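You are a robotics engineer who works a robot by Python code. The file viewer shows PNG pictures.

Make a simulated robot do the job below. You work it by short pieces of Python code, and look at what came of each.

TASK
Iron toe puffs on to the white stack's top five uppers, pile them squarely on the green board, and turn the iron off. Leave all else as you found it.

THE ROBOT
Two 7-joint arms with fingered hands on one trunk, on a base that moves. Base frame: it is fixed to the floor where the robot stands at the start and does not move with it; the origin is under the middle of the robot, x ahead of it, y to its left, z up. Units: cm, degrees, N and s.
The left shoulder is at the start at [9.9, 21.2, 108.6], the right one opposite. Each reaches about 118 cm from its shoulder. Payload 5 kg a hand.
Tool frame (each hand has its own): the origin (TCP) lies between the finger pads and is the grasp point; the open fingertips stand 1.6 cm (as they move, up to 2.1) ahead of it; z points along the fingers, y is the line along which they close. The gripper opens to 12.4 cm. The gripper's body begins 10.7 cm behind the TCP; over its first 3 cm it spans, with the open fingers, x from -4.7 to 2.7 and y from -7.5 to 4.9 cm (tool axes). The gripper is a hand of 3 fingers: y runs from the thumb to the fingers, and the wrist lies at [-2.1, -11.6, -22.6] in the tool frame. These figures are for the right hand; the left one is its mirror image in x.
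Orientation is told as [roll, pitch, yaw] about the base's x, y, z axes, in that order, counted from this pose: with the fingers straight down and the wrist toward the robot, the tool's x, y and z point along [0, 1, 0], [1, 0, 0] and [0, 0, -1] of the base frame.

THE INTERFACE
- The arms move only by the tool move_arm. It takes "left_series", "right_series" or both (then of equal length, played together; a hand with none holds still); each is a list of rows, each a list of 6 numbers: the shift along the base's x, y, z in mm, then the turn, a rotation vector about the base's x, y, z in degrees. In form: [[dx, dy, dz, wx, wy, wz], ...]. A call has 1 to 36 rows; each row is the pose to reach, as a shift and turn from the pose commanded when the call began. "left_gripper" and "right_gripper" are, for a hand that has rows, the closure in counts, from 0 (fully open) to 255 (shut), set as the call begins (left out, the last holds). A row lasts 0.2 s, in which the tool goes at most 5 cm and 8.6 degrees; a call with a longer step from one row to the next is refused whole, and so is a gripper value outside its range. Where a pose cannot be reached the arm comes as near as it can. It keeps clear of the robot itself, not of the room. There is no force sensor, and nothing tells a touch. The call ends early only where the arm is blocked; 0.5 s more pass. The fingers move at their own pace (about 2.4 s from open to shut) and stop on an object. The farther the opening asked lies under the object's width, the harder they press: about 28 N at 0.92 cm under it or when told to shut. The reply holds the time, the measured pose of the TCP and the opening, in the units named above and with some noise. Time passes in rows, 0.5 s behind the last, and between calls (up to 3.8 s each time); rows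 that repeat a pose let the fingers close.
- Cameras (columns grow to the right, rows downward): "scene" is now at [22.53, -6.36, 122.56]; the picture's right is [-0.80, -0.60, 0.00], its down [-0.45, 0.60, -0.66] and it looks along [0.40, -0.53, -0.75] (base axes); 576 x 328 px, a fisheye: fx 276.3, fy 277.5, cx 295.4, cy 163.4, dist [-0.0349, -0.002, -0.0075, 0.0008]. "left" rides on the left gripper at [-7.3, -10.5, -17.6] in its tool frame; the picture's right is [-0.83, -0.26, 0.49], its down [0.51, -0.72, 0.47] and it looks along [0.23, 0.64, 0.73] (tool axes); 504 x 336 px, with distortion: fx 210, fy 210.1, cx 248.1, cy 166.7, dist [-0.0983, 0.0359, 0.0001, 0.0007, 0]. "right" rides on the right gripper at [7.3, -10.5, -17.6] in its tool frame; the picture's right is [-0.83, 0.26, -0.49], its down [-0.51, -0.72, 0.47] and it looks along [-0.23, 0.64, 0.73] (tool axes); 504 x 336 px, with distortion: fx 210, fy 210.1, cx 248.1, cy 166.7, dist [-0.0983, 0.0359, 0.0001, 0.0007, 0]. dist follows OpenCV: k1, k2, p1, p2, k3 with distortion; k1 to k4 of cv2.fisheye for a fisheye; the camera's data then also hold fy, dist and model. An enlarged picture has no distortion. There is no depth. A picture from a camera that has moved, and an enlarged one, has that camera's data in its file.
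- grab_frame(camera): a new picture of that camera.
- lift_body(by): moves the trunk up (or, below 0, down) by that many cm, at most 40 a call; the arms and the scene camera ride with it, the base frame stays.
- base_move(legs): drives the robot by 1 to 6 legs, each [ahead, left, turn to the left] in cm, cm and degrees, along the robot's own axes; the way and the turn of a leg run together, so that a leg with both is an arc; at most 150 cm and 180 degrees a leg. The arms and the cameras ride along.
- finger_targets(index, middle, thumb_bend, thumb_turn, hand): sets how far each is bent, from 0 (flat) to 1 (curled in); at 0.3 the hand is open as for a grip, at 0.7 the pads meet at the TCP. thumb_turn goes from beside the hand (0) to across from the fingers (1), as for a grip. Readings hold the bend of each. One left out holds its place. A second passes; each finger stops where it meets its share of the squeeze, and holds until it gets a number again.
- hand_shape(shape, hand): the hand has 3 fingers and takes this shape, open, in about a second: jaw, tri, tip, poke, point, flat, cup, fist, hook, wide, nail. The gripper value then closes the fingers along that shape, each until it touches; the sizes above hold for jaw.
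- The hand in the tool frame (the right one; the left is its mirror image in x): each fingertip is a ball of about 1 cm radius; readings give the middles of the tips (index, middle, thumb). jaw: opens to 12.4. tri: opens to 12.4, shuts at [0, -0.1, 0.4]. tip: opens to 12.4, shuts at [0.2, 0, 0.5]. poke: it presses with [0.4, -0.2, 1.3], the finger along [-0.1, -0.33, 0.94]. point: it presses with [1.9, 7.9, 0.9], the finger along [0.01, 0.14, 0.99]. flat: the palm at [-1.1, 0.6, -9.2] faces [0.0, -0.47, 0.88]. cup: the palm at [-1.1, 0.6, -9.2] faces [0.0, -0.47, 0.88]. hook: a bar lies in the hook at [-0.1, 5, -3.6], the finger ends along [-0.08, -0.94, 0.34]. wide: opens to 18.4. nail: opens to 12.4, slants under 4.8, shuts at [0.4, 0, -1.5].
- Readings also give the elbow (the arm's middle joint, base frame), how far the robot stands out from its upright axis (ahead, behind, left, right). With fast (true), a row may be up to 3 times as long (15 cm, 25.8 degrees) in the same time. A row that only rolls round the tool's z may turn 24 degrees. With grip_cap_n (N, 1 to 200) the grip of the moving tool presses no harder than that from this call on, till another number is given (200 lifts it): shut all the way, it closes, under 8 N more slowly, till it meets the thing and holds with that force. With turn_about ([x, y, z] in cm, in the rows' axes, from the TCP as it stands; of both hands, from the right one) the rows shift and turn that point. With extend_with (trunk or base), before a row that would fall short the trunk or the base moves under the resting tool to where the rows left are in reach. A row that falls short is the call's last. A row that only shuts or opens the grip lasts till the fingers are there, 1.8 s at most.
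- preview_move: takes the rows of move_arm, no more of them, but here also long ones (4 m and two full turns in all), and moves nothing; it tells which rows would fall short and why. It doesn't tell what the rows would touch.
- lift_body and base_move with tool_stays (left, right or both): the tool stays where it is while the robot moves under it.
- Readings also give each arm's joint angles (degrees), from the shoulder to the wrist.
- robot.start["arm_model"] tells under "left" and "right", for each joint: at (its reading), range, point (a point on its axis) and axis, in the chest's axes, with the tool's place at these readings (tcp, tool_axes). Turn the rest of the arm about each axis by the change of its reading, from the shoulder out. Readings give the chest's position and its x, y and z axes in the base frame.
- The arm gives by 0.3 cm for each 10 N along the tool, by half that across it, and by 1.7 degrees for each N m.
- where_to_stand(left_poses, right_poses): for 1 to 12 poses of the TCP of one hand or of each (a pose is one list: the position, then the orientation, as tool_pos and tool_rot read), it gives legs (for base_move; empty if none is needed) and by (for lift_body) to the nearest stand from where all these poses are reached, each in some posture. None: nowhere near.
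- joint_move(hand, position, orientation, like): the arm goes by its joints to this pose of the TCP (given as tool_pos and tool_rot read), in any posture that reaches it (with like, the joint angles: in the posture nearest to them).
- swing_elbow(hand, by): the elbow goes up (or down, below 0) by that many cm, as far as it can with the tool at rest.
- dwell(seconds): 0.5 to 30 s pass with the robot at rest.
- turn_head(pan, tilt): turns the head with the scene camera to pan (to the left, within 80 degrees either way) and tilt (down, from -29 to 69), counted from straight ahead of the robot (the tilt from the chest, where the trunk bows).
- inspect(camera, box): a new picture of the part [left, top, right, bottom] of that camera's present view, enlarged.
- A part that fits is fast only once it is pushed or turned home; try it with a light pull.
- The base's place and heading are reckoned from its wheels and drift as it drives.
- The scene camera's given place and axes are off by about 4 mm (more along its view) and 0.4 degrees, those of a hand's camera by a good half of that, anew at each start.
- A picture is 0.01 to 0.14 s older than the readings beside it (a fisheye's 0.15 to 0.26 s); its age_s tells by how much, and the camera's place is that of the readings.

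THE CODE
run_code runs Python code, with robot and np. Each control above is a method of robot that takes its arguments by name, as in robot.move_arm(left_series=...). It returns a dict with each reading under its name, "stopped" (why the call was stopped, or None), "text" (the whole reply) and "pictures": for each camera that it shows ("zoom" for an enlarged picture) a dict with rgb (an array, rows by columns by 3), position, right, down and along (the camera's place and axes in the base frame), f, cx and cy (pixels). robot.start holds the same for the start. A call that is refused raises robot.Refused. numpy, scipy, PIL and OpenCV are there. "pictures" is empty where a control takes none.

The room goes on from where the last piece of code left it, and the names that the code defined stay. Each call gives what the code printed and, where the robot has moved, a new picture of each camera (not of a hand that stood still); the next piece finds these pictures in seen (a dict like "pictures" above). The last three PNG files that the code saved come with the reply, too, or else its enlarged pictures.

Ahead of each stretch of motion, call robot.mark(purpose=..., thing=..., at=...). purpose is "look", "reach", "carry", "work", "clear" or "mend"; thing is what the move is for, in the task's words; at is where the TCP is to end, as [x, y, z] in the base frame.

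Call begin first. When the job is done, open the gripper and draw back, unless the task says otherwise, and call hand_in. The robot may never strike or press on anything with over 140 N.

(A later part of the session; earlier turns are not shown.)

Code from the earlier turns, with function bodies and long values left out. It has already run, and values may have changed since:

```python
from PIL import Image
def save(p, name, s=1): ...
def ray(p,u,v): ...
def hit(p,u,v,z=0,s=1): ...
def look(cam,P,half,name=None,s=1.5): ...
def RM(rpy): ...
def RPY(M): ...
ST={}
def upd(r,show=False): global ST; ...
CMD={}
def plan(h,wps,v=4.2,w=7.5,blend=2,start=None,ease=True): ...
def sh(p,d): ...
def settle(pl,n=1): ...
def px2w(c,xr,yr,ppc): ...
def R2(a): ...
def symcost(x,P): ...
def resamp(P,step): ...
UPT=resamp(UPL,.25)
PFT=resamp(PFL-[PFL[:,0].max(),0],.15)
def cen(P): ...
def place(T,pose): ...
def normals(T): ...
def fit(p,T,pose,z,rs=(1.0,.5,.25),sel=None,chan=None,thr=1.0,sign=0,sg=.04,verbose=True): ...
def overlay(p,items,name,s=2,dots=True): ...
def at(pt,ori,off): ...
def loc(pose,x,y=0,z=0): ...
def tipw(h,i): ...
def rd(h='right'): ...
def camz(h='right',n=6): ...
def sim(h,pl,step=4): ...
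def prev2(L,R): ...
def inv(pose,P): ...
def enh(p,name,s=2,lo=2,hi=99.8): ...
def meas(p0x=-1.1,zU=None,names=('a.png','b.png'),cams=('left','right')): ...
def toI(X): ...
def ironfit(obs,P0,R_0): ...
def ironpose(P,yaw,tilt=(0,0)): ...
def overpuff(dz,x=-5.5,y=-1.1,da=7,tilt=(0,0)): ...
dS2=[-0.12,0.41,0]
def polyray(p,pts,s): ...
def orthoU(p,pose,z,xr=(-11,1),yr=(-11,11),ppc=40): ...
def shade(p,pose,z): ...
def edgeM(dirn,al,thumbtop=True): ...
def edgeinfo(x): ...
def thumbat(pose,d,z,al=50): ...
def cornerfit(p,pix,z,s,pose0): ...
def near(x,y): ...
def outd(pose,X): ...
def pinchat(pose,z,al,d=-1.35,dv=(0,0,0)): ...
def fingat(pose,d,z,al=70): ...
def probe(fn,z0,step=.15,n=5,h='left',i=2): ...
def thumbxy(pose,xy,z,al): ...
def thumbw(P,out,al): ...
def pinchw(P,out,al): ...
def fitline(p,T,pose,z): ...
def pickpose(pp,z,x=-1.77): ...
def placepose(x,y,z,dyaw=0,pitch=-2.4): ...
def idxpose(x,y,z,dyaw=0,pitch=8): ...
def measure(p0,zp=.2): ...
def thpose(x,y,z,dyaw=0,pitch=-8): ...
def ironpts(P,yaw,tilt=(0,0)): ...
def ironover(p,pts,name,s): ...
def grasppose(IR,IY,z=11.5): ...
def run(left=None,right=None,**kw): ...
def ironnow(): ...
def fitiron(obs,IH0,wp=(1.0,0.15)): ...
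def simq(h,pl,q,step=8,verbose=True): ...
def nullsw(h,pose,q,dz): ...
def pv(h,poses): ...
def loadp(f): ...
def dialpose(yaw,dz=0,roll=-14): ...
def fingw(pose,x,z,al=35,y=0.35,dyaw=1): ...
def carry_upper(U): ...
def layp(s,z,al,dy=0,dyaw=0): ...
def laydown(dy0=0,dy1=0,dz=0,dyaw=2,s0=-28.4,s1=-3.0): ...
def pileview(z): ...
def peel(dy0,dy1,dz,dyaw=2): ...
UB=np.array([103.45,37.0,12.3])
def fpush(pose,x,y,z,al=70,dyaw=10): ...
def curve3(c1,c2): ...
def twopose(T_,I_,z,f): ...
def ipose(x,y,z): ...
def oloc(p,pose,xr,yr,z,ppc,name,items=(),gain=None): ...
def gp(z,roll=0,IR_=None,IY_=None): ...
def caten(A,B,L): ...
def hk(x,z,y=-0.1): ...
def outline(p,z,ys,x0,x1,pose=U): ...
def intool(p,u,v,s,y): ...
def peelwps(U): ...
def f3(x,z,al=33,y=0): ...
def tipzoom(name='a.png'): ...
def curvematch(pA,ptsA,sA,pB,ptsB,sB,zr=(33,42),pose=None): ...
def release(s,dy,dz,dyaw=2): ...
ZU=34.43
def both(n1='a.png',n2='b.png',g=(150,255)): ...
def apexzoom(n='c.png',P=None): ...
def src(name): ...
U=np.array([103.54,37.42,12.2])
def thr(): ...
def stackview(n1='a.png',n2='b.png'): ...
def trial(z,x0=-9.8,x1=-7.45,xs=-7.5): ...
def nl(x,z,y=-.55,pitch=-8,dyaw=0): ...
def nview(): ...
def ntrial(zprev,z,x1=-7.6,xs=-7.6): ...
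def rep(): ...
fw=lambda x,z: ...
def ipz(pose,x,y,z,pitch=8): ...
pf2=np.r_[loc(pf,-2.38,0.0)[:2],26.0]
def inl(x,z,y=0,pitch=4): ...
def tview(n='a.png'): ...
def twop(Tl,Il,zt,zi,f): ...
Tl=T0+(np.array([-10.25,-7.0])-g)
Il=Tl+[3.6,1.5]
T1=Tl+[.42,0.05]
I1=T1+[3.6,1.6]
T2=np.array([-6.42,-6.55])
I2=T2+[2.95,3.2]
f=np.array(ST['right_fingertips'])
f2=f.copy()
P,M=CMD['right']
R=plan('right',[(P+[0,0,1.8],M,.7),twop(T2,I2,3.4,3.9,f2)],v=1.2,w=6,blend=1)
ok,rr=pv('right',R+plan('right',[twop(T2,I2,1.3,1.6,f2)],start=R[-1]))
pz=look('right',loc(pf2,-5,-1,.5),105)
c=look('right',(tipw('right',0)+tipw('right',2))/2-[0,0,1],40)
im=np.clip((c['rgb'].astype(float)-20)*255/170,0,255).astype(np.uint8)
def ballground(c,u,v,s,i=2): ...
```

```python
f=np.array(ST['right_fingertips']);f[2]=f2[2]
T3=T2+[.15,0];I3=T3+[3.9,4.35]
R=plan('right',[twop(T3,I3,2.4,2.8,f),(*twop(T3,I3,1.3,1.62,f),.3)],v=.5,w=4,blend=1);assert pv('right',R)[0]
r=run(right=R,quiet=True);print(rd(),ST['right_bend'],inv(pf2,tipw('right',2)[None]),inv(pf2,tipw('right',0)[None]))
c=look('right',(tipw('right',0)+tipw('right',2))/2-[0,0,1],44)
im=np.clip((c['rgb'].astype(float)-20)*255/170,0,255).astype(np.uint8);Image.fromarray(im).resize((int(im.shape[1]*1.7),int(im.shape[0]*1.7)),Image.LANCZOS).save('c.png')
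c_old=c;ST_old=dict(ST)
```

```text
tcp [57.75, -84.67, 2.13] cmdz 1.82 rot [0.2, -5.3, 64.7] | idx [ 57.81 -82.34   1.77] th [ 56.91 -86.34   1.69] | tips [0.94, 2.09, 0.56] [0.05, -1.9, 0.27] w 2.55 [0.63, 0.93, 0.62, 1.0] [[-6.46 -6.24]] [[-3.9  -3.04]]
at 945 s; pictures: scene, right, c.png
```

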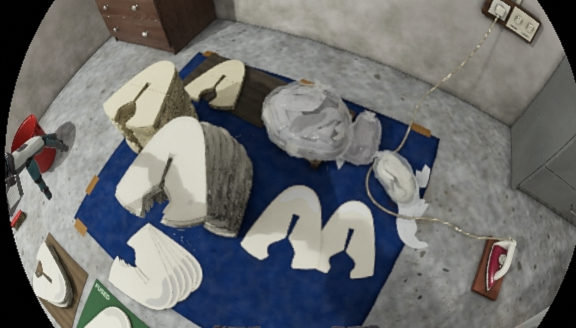

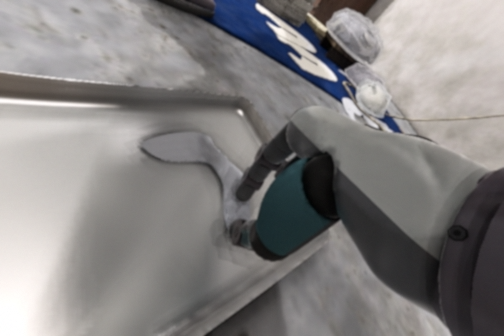

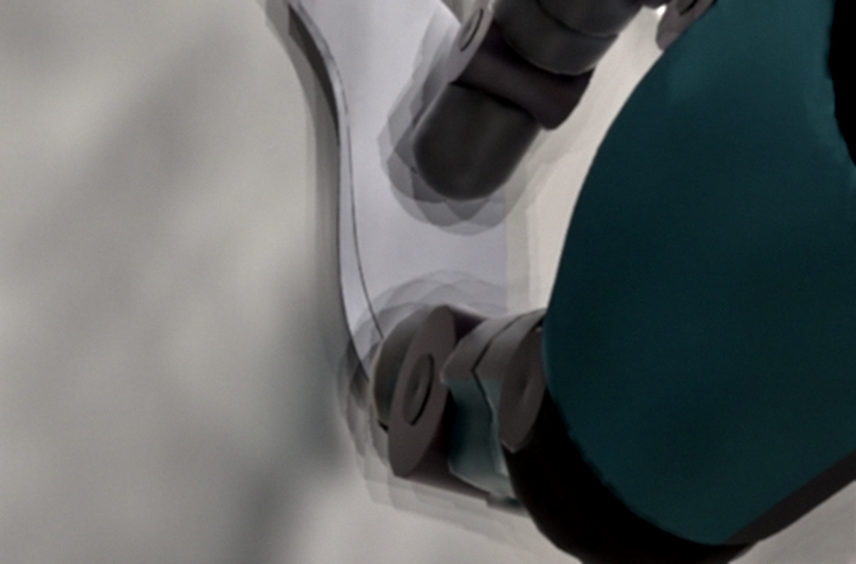

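```python
print('thumb',ballground(c,434,382,1.7),inv(pf2,tipw('right',2)[None]),tipw('right',2)[2])
for z in (.6,.75):
    print(z,'lower',[inv(pf2,hit(c,u,v,z,1.7)[None])[0].round(2) for u,v in ((340,280),(348,325),(360,355),(370,373))])
    print(z,'top',[inv(pf2,hit(c,u,v,z,1.7)[None])[0].round(2) for u,v in ((357,250),(367,300),(382,340))])
pz=look('right',loc(pf2,-5,-1,.5),105)
oloc(pz,pf2,(-14,4),(-12,9),.65,40,'a.png',[],gain=(60,230))
```

```text
thumb (array([-6.67, -6.18]), np.float64(1.5), np.float64(65.0)) [[-6.46 -6.24]] 1.6858256396328544
0.6 lower [array([-6.68, -4.  ]), array([-6.95, -4.7 ]), array([-7.03, -5.21]), array([-7.02, -5.53])]
0.6 top [array([-6.11, -3.67]), array([-6.41, -4.48]), array([-6.53, -5.16])]
0.75 lower [array([-6.78, -4.02]), array([-7.05, -4.72]), array([-7.12, -5.22]), array([-7.12, -5.54])]
0.75 top [array([-6.21, -3.7 ]), array([-6.51, -4.5 ]), array([-6.63, -5.18])]
at 945 s; pictures: a.png
```

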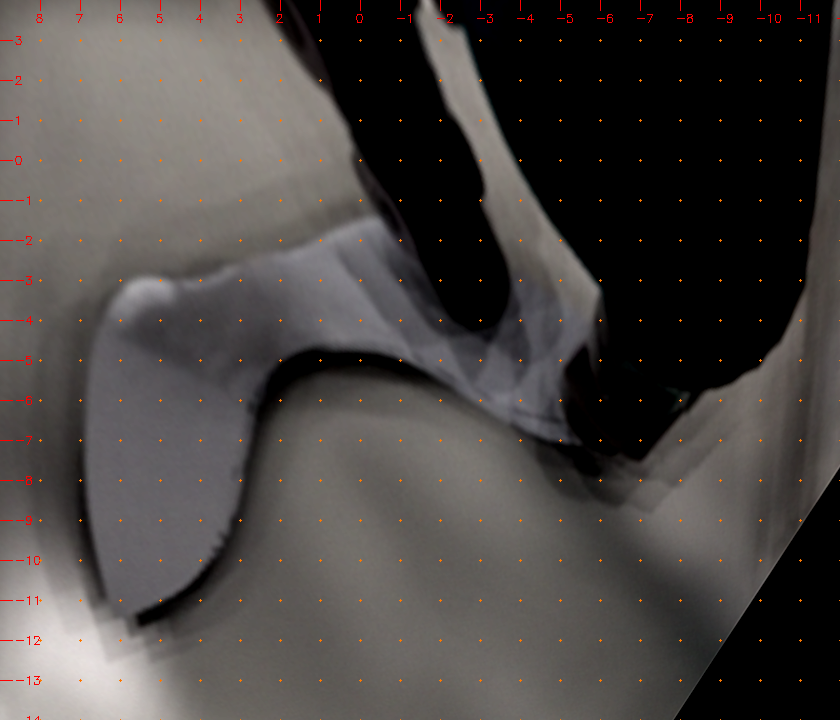

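```python
r=upd(robot.finger_targets(index=.30,hand='right'));print(rd(),ST['right_bend'],inv(pf2,tipw('right',2)[None]),inv(pf2,tipw('right',0)[None]))
pz=look('right',loc(pf2,-4,0,.5),110)
oloc(pz,pf2,(-14,5),(-12,10),.65,38,'a.png',[],gain=(60,230));save(pz,'b.png',1.7)
```

```text
tcp [57.73, -84.67, 2.08] cmdz 1.82 rot [0.2, -5.2, 64.8] | idx [ 59.02 -80.07   1.79] th [ 56.84 -86.38   1.64] | tips [0.79, 4.66, 0.72] [0.08, -1.96, 0.26] w 5.23 [0.45, 0.93, 0.62, 1.0] [[-6.55 -6.25]] [[-1.82 -1.54]]
at 946 s; pictures: scene, right, a.png, b.png
```

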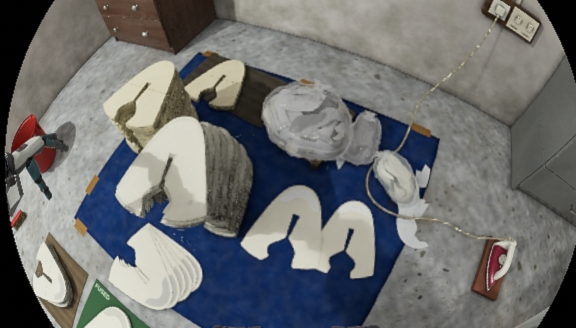

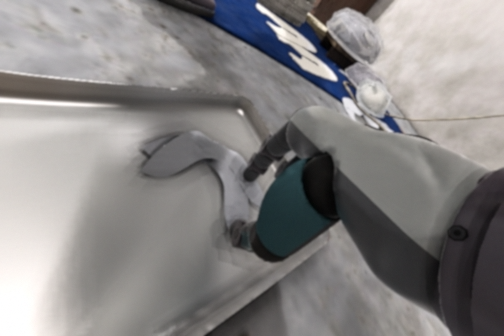

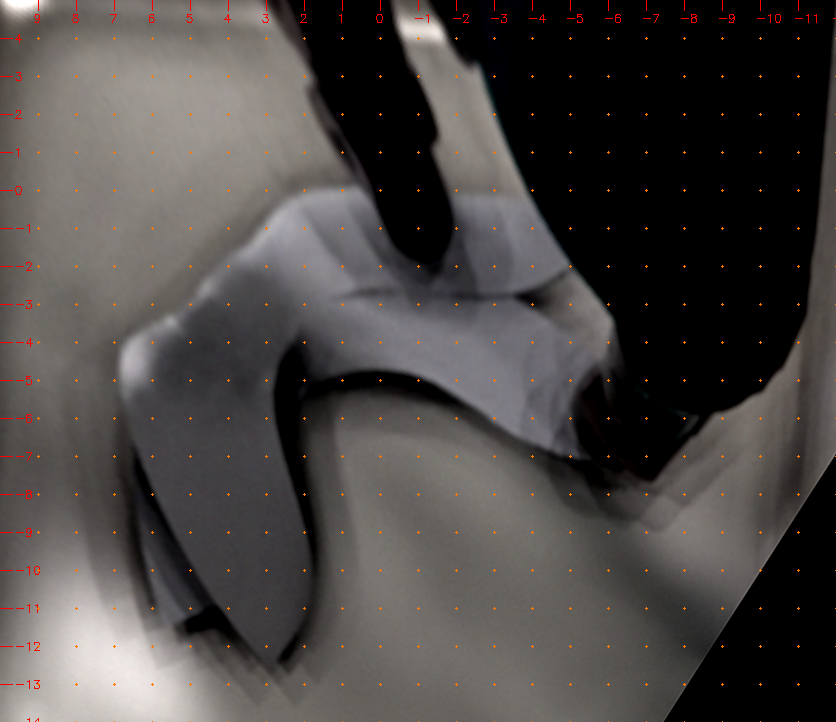

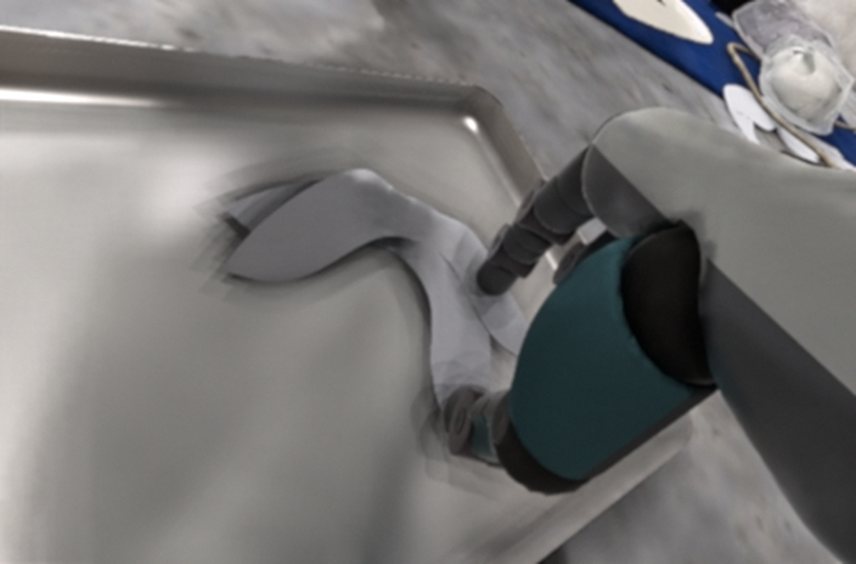

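```python
fa=np.array([[0.3,1.7,.4],[0,0,0],[0.05,-1.75,.3]]);fb=np.array([[0.06,6.8,0.48],[0,0,0],[0.19,-7.05,0.36]])
Ta=np.array([-3.8,-1.15]);Ia=np.array([-0.9,0.65])
P,M=CMD['right']
R=plan('right',[(P+[0,0,1.9],M,1.0),twop(Ta,Ia,3.6,3.7,fa)],v=1.0,w=5,blend=1)
Rb=plan('right',[(*twop(Ta,Ia,1.5,1.55,fa),.45),twop(np.array([-14.6,-1.2]),np.array([-0.9,0.65]),1.5,1.55,fb)],v=.52,w=5,blend=1,start=R[-1])
ok,rr=pv('right',R+Rb);print(ok,len(R),rr['text'][:200]);assert ok
r=run(right=R[:3],quiet=True)
r=run(right=R[3:]+[R[-1]],rg=222,grip_cap_n=12,quiet=True);print(rd(),ST['right_bend'],inv(pf2,tipw('right',2)[None]),inv(pf2,tipw('right',0)[None]))
pz=look('right',loc(pf2,-4,0,.5),110)
oloc(pz,pf2,(-14,5),(-12,10),.65,38,'a.png',[],gain=(60,230));save(pz,'b.png',1.7)
```

```text
True 9 every row is in reach
right fingertips at the last pose, as now bent (base frame): [[56.9, -77.9, 1.1], [53.5, -82.8, 7.3], [51.4, -82.5, 1.4]]
tcp [57.9, -79.06, 3.67] cmdz 4.00 rot [0.0, -3.6, 53.7] | idx [ 58.83 -77.49   3.29] th [ 56.89 -80.34   3.32] | tips [0.18, 1.79, 0.49] [0.05, -1.65, 0.25] w 1.91 [0.64, 0.93, 0.65, 1.0] [[-3.85 -0.85]] [[-0.86  0.87]]
at 949 s; pictures: scene, right, a.png, b.png
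```

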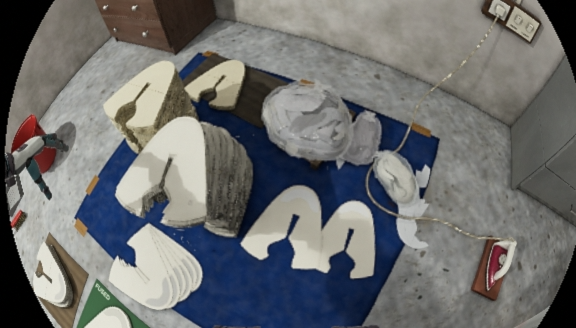

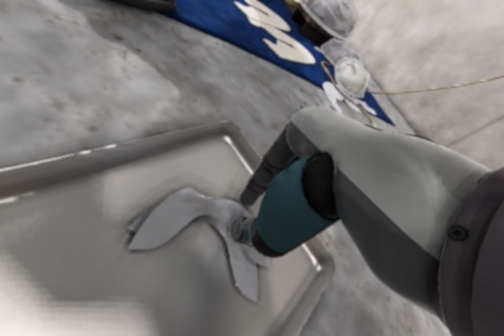

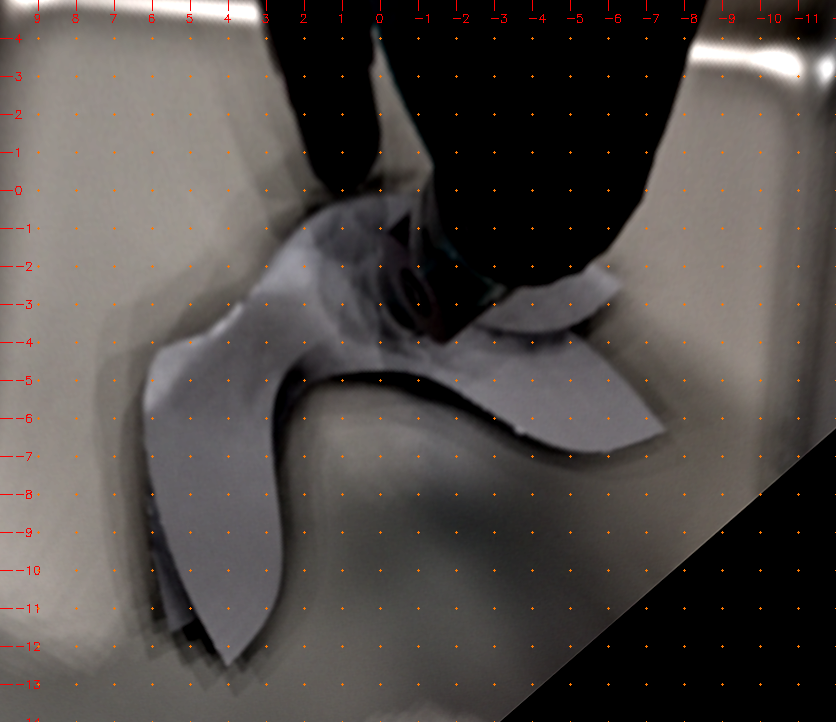

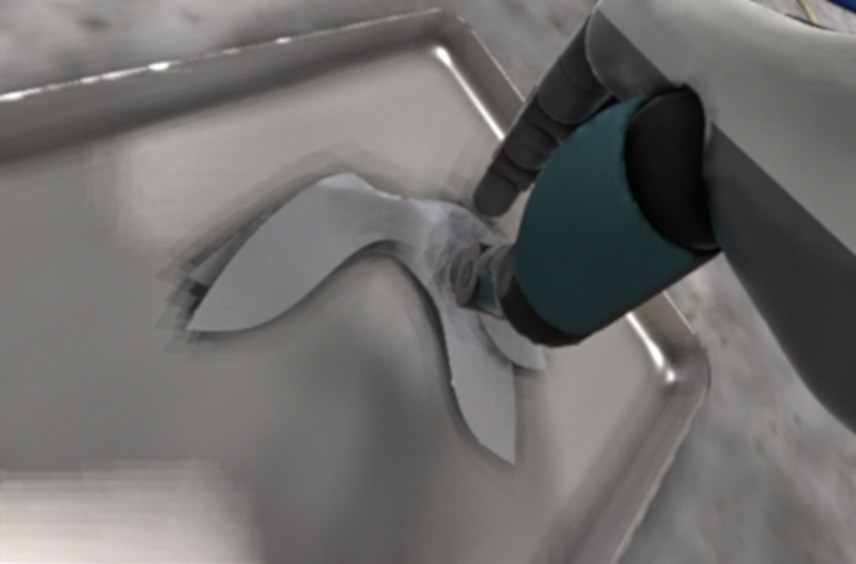

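```python
fa=np.array(ST['right_fingertips']);Ta=np.array([-4.0,-1.2]);Ia=np.array([-1.0,0.5])
R=plan('right',[twop(Ta,Ia,2.5,2.55,fa),(*twop(Ta,Ia,1.42,1.5,fa),.35)],v=.5,w=5,blend=1)
r=run(right=R,quiet=True);print(rd(),inv(pf2,tipw('right',2)[None]),inv(pf2,tipw('right',0)[None]))
n=10;R=[];Ib=np.array([-0.8,0.5]);Tb=np.array([-14.55,-1.1])
for k in range(1,n+1):
    s=min(1,(k+.5)/n);fk=fa+(fb-fa)*s;R.append(twop(Ta+(Tb-Ta)*s,Ia+(Ib-Ia)*s,1.45,1.55,fk))
assert pv('right',R)[0]
r=run(right=R,rg=0,quiet=True);print(rd(),inv(pf2,tipw('right',2)[None]),inv(pf2,tipw('right',0)[None]))
pz=look('right',loc(pf2,-9,0,.5),135)
oloc(pz,pf2,(-24,5),(-12,11),.65,30,'a.png',[],gain=(60,230));save(pz,'b.png',1.7)
```

```text
tcp [57.68, -79.73, 2.28] cmdz 1.82 rot [0.1, -5.1, 53.2] | idx [ 58.48 -78.14   1.98] th [ 56.69 -81.     1.81] | tips [0.31, 1.72, 0.46] [0.03, -1.65, 0.32] w 1.56 [[-4.32 -1.35]] [[-1.46  0.44]]
tcp [53.17, -81.42, 1.69] cmdz 1.92 rot [0.2, -0.9, 33.2] | idx [ 59.   -77.69   1.41] th [ 47.14 -85.37   1.4 ] | tips [-0.07, 6.92, 0.39] [0.0, -7.21, 0.18] w 11.75 [[-14.82  -1.09]] [[-0.79  0.62]]
at 954 s; pictures: scene, right, a.png, b.png
```

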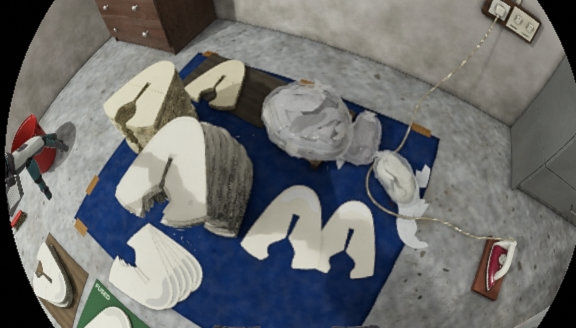

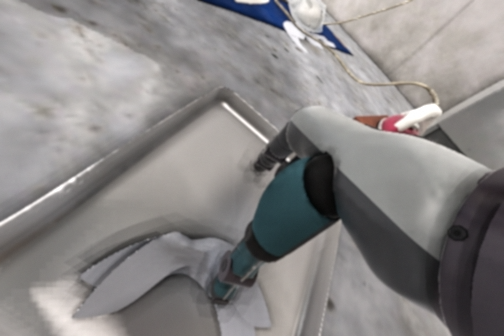

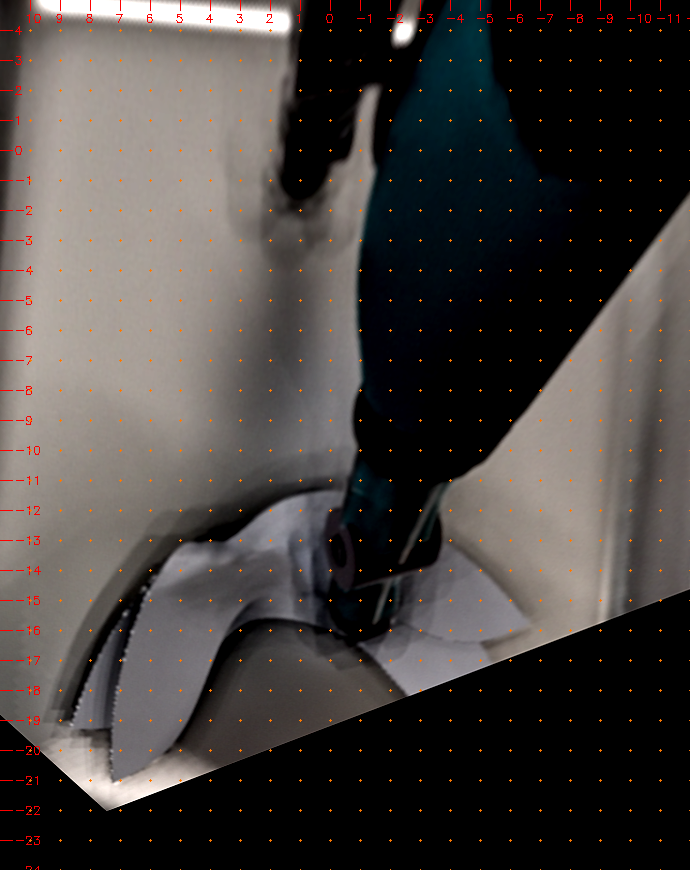

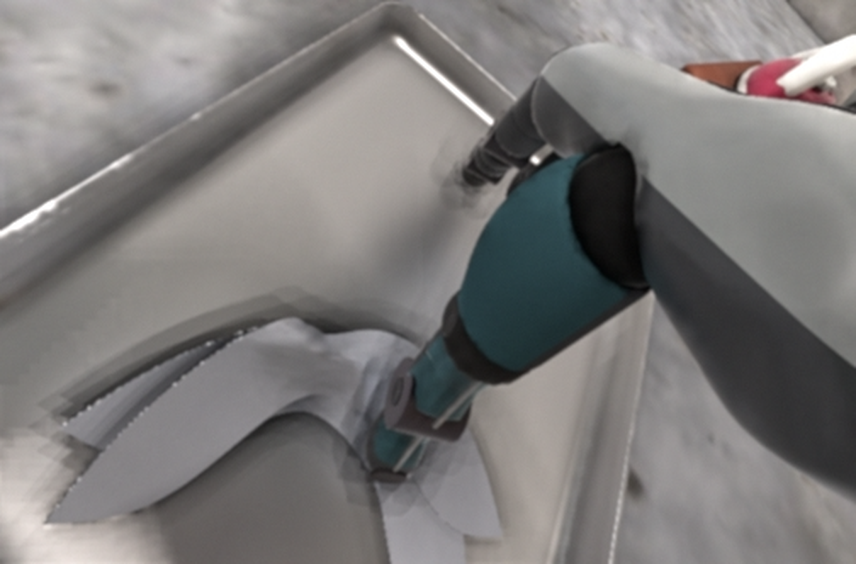

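```python
Ta=np.array([-17.8,-3.9]);Ia=np.array([-13.2,-0.6]);fm=np.array([[0.5,2.8,.6],[0,0,0],[0.05,-2.85,.45]])
P,M=CMD['right']
R=plan('right',[(P+[0,0,2.3],M,1.2)],v=1.2,blend=1)
R2_=plan('right',[twop(Ta,Ia,4.0,4.1,fm)],v=1.6,w=5,blend=1,start=R[-1]);assert pv('right',R+R2_)[0]
r=run(right=R,quiet=True)
r=run(right=R2_+[R2_[-1]],rg=180,quiet=True);print(rd(),ST['right_bend'],inv(pf2,tipw('right',2)[None]),inv(pf2,tipw('right',0)[None]))
pz=look('right',loc(pf2,-15,0,.5),115)
oloc(pz,pf2,(-25,-5),(-12,11),.65,38,'a.png',[],gain=(60,230));save(pz,'b.png',1.7)
```

```text
tcp [47.33, -86.62, 4.5] cmdz 4.58 rot [0.1, -2.7, 56.7] | idx [ 48.78 -84.25   4.18] th [ 45.63 -89.17   3.98] | tips [0.09, 2.76, 0.45] [0.02, -3.09, 0.37] w 3.70 [0.58, 0.93, 0.57, 1.0] [[-17.85  -3.85]] [[-12.85  -0.8 ]]
at 957 s; pictures: scene, right, a.png, b.png
```

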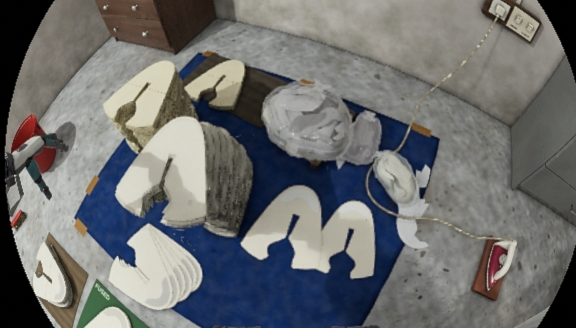

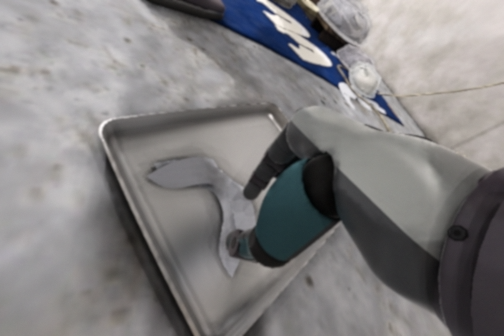

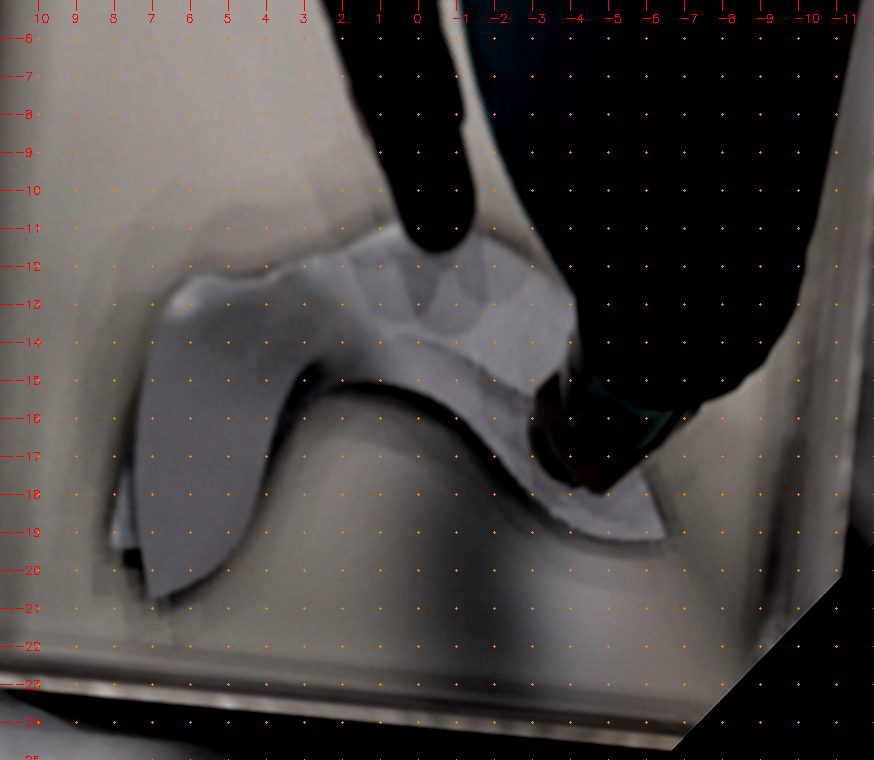

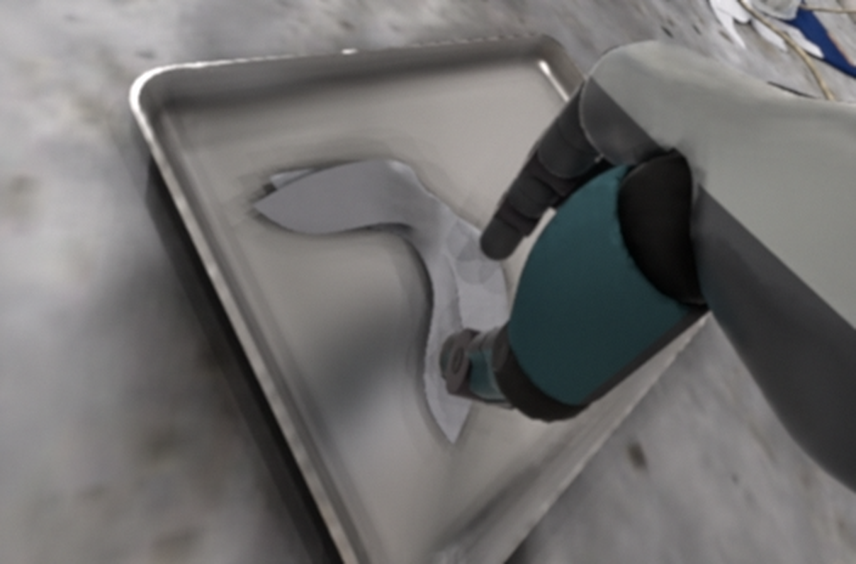

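```python
Ta=np.array([-17.5,-4.4]);Ia=np.array([-12.6,1.6]);fm=np.array([[0.1,3.85,.5],[0,0,0],[0.05,-3.95,.4]])
R=plan('right',[twop(Ta,Ia,3.0,3.0,fm),(*twop(Ta,Ia,1.35,1.25,fm),.4)],v=.6,w=5,blend=1);assert pv('right',R)[0]
r=run(right=R,rg=138,quiet=True);print(rd(),inv(pf2,tipw('right',2)[None]),inv(pf2,tipw('right',0)[None]))
pz=look('right',loc(pf2,-14,0,.5),120);oloc(pz,pf2,(-25,-5),(-12,11),.65,34,'c.png',[],gain=(60,230))
fm=np.array(ST['right_fingertips']);Ib=np.array([-4.8,1.2]);n=7;R=[]
for k in range(1,n+1):
    s=min(1,(k+.3)/n);fk=fm+(fb-fm)*s;R.append(twop(Ta,Ia+(Ib-Ia)*s,1.35-.3*s,1.2-.35*s,fk))
assert pv('right',R)[0]
r=run(right=R,rg=0,quiet=True);print(rd(),inv(pf2,tipw('right',2)[None]),inv(pf2,tipw('right',0)[None]))
pz=look('right',loc(pf2,-10,0,.5),140)
oloc(pz,pf2,(-24,5),(-12,11),.65,30,'a.png',[],gain=(60,230));save(pz,'b.png',1.7)
```

```text
tcp [46.86, -85.65, 1.97] cmdz 1.75 rot [0.1, -0.4, 76.2] | idx [ 47.79 -81.95   1.49] th [ 45.87 -89.42   1.54] | tips [-0.02, 3.81, 0.51] [0.06, -3.9, 0.4] w 5.49 [[-17.73  -4.18]] [[-12.74   1.7 ]]
tcp [50.65, -84.15, 1.66] cmdz 1.37 rot [0.3, -0.6, 50.2] | idx [ 55.04 -78.78   1.45] th [ 45.67 -89.97   1.61] | tips [0.06, 6.93, 0.28] [0.1, -7.66, -0.03] w 11.42 [[-18.16  -4.58]] [[-4.83  1.36]]
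at 961 s; pictures: scene, right, c.png, a.png, b.png
```

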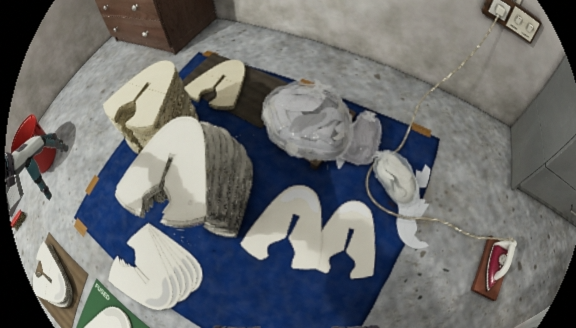

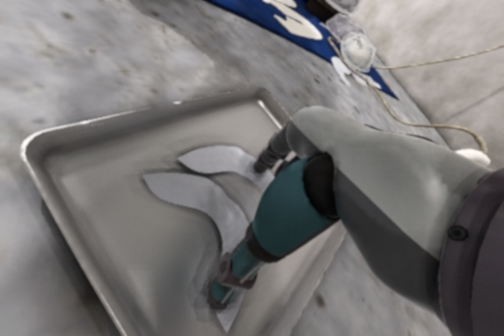

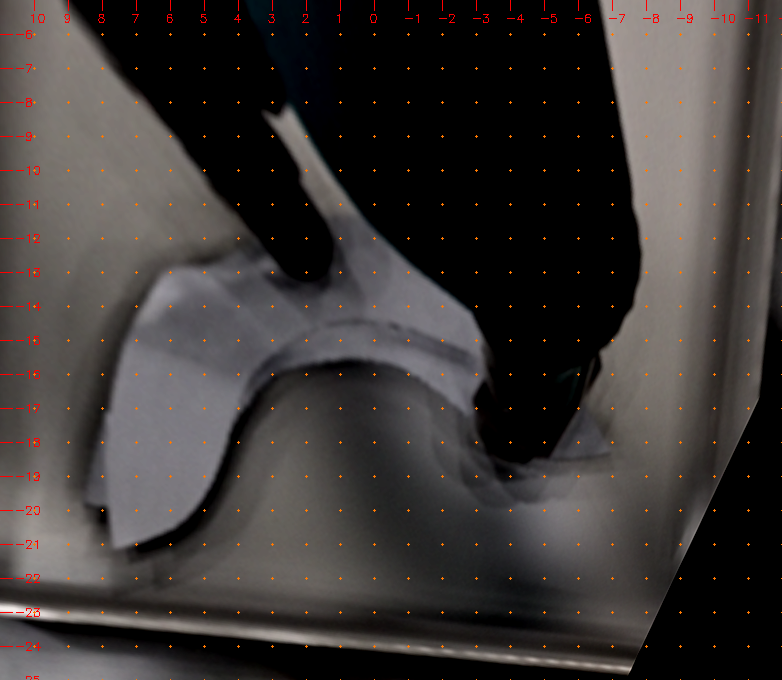

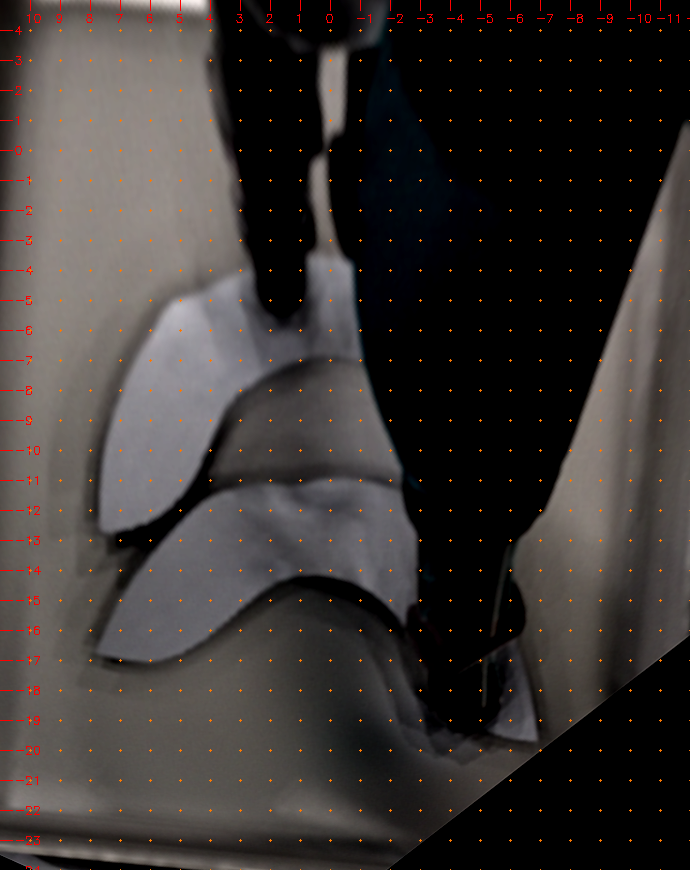

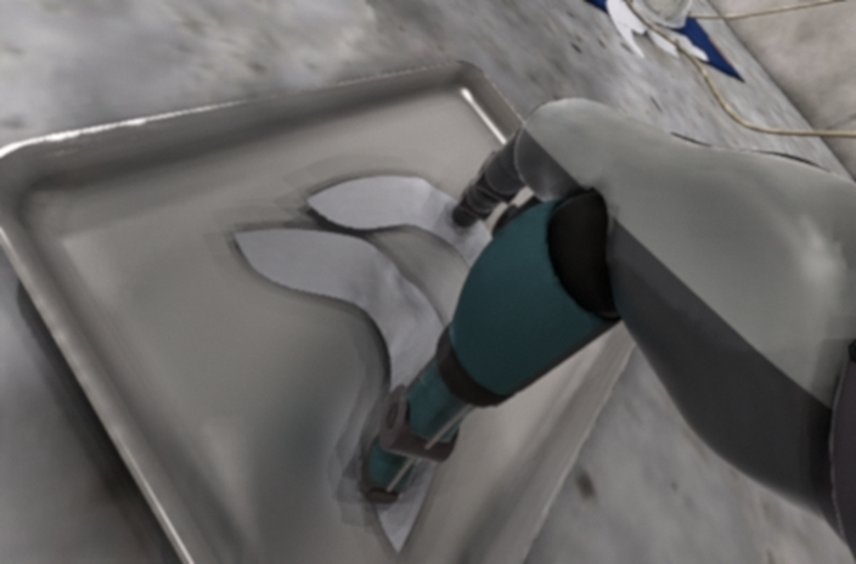

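```python
fo=np.array(ST['right_fingertips'])
def ionly(x,y,z,pitch,yaw): return at(loc(pf2,x,y,z),[0,pitch,yaw],fo[0])
R=plan('right',[(*ionly(-4.8,1.3,1.05,7,48),.6),(*ionly(0.6,0.7,1.1,8,36),.8),(*ionly(0.6,0.7,3.6,7,34),.8),(loc(pf2,-10.5,0,7.0),RM([0,0,20]),2.0)],v=.8,w=4,blend=1)
assert pv('right',R)[0]
r=run(right=R,quiet=True);print(rd())
r=upd(robot.hand_shape(shape='nail',hand='right'))
pz=look('right',loc(pf2,-8,0,.5),135)
oloc(pz,pf2,(-24,5),(-12,11),.65,30,'a.png',[(PFT+[2.38,0],(255,0,0))],gain=(60,230));save(pz,'b.png',1.7)
```

```text
tcp [50.36, -82.47, 6.84] cmdz 7.00 rot [-0.2, -0.3, 20.0] | idx [ 57.07 -80.08   6.62] th [ 43.62 -85.01   6.63] | tips [-0.05, 7.12, 0.26] [-0.08, -7.2, 0.17] w 11.84
at 968 s; pictures: scene, right, a.png, b.png
```

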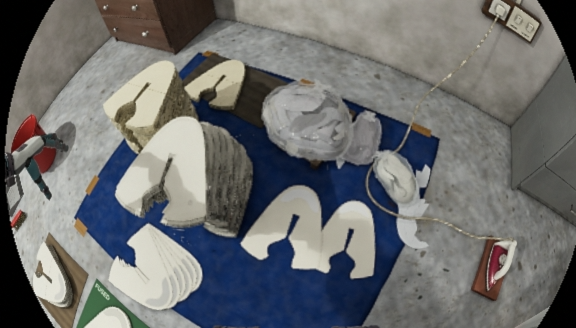

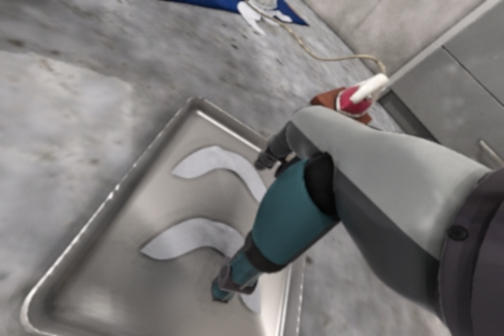

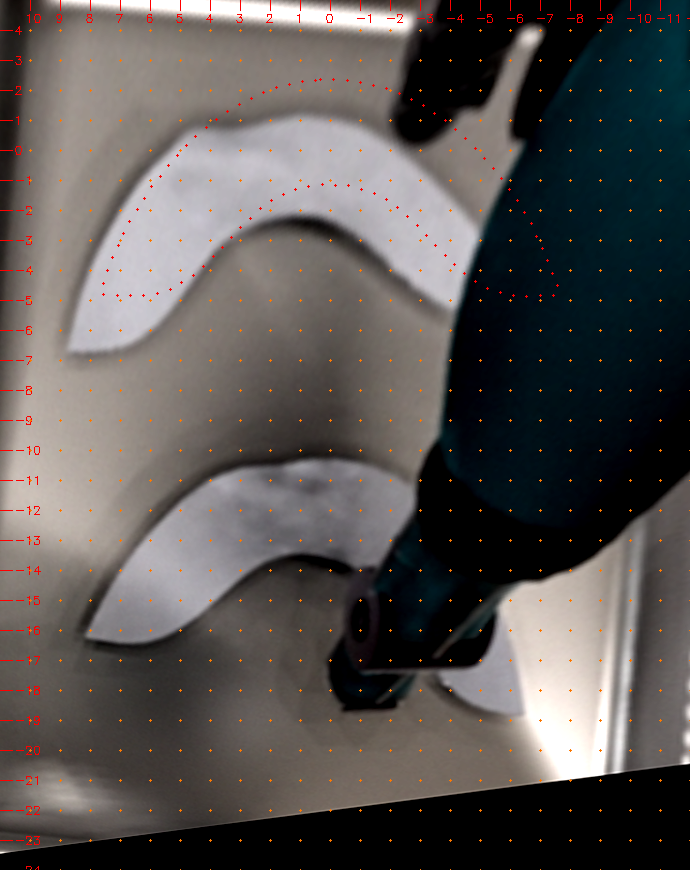

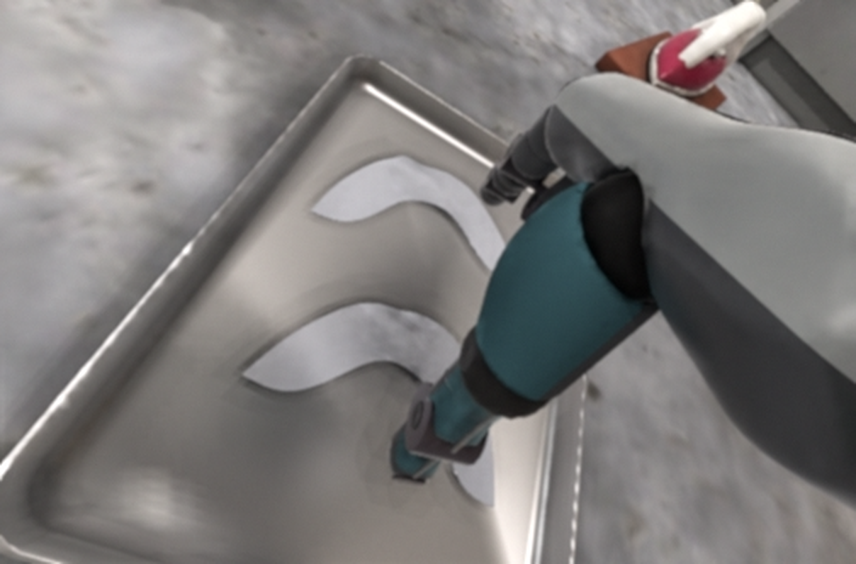

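```python
pp=np.r_[loc(pf2,-10.4,-0.4)[:2],16.0]
robot.mark(purpose="reach",thing="toe puff",at=list(map(float,pickpose(pp,1.25)[0])))
pk=plan('right',[pickpose(pp,4.5),(*pickpose(pp,2.4),.7),(*pickpose(pp,1.27),.35)],v=.9,blend=1);assert pv('right',pk)[0]
r=run(right=pk,rg=182,grip_cap_n=8,quiet=True);print(rd(),len(pk))
b=look('right',loc(pp,-2,0,.6),80,'b.png',1.6)
assert ST['right_gripper_width']>3.2 and ST['right_gripper_width']<4.2
r=run(right=[pk[-1]]*6,rg=255,grip_cap_n=5,quiet=True);print(rd())
if ST['right_gripper_width']>0.5:
    r=run(right=[pickpose(pp,1.42)]*3,quiet=True);print(rd())
a=look('right',loc(pp,-2,0,.6),90,'c.png',1.6)
if ST['right_gripper_width']<0.6:
    robot.mark(purpose="carry",thing="toe puff",at=list(map(float,placepose(0,0,ZU+1.3)[0])))
    P,M=CMD['right']
    r=run(right=plan('right',[(P+[0,0,2.5],M,.8),(P+[.8,0.6,6],M,1.4),(np.array([54,-79,13.5]),RM([0,-2.4,26]),2.2)],v=2,blend=1),quiet=True);print(rd())
    b=look('right',tipw('right',0)-[0,0,4],150,'a.png',1.7)
```

```text
tcp [49.03, -83.58, -0.23] cmdz -0.23 rot [0.2, -2.3, 15.8] | idx [ 51.45 -82.49   1.45] th [ 46.19 -84.01   1.37] | tips [0.4, 2.69, -1.57] [0.36, -2.78, -1.71] w 3.57 13
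tcp [49.27, -83.6, -0.23] cmdz -0.23 rot [0.3, -2.4, 16.0] | idx [ 49.78 -82.82   1.27] th [ 47.73 -83.92   1.39] | tips [0.62, 0.77, -1.47] [0.13, -1.5, -1.68] w 0.38
tcp [53.78, -78.89, 12.92] cmdz 13.50 rot [0.2, -2.7, 25.7] | idx [ 53.99 -78.17  14.38] th [ 52.45 -79.33  14.53] | tips [0.56, 0.57, -1.43] [0.18, -1.31, -1.67] w 0.00
at 976 s; pictures: scene, right, b.png, c.png, a.png
```

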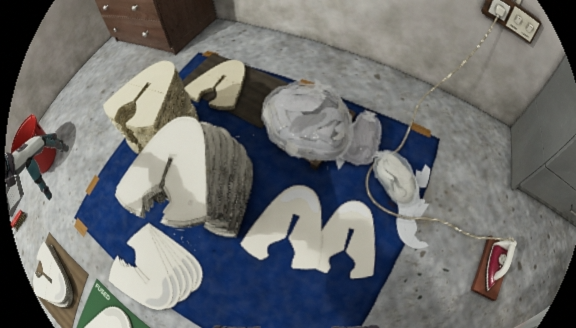

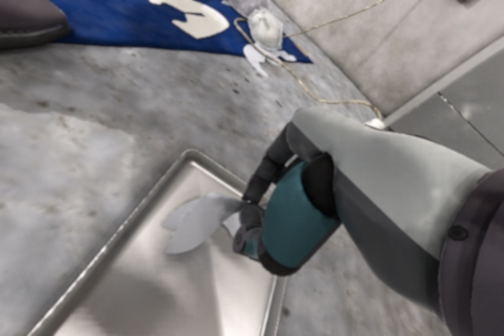

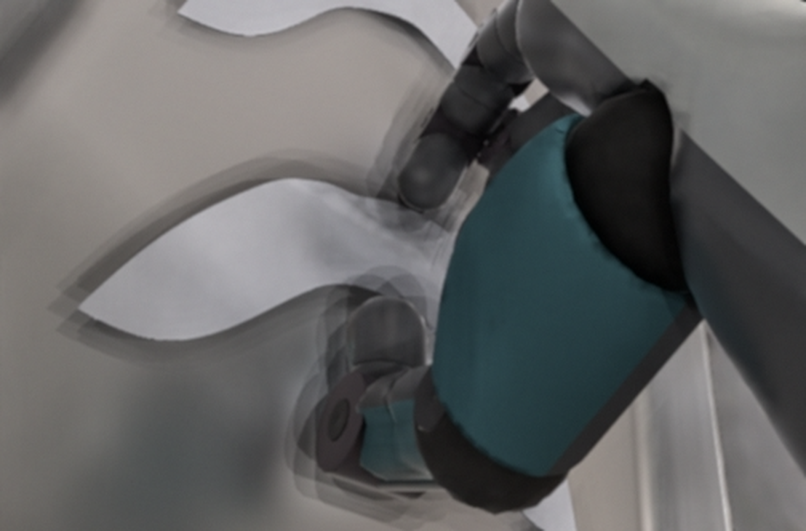

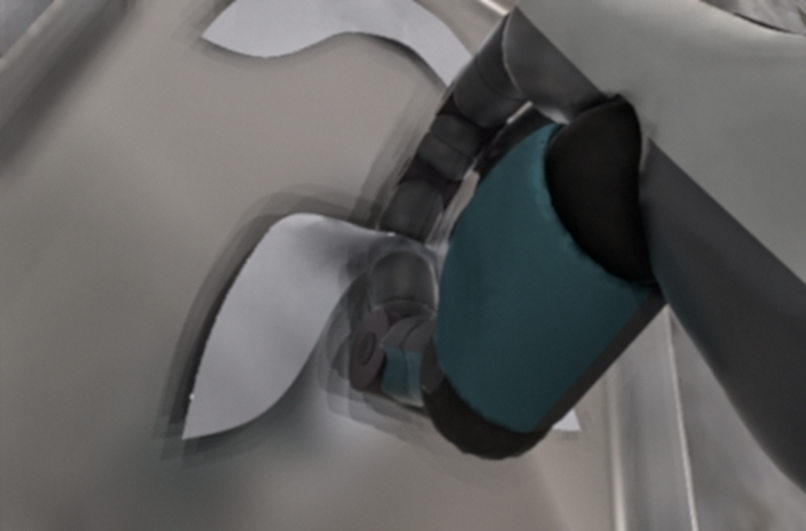

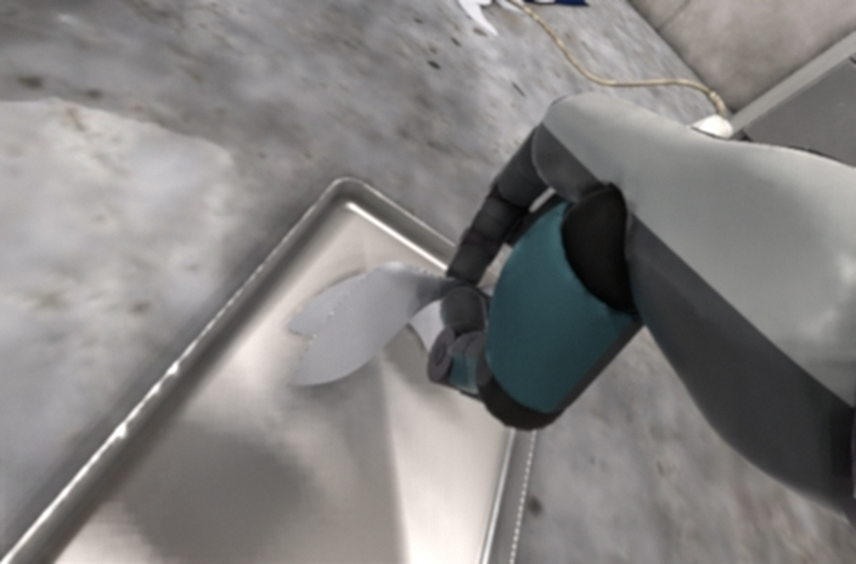

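```python
ZU=34.27;U_4=U.copy()
ps=look('scene',loc(UB,-13,0,34.3),62);p=sh(ps,dS2)
u5=fit(p,UPT,np.r_[loc(UB,.85,.35)[:2],12.4],ZU,rs=(.35,.2,.12),sel=(UPT[:,0]<-10)&(UPT[:,1]<8));print(u5,inv(UB,u5[None]))
oloc(p,u5,(-16,4),(-12,12),ZU,36,'c.png',[(UPT,(255,0,0))],gain=(130,230))
U=u5.copy()
wps=[([68,-72,18],[0,-2.4,28]),([93,-56,24],[0,-2.4,27]),([108,-22,36],[0,-2.4,18]),([104,14,44],[0,-2.4,6]),placepose(-3.5,1,ZU+9,-10)]
pl=plan('right',wps,v=4.6)
ok,rr=pv('right',pl+plan('right',[placepose(-1,0,ZU+1.3,-15)],start=pl[-1]));print(ok,len(pl),rr['text'][:200])
if ok:
    r=run(right=pl,quiet=True);print(rd(),ST['right_joint angles'])
    a=look('left',loc(U,-4,-1,ZU+6),60,'a.png',1.5)
    b=look('right',loc(U,-6,2,ZU+4),110,'b.png',1.5)
```

```text
fit [104.33  37.54  13.07] n 309 / 309 inl 259 med 0.04
[104.33  37.54  13.07] [[0.97 0.34]]
True 34 every row is in reach
right fingertips at the last pose, as now bent (base frame): [[103.8, 37.6, 35.2], [102.6, 35.8, 40.7], [101.9, 37.3, 35.4]]
tcp [100.65, 37.55, 41.63] cmdz 41.77 rot [0.1, -2.9, 2.7] | idx [101.12  38.13  43.09] th [99.25 37.66 43.23] | tips [0.56, 0.57, -1.43] [0.18, -1.31, -1.67] w 0.00 [101.5, -14.1, -77.9, 71.8, 10.6, -101.4, 93.0]
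at 983 s; pictures: scene, right, c.png, a.png, b.png
```

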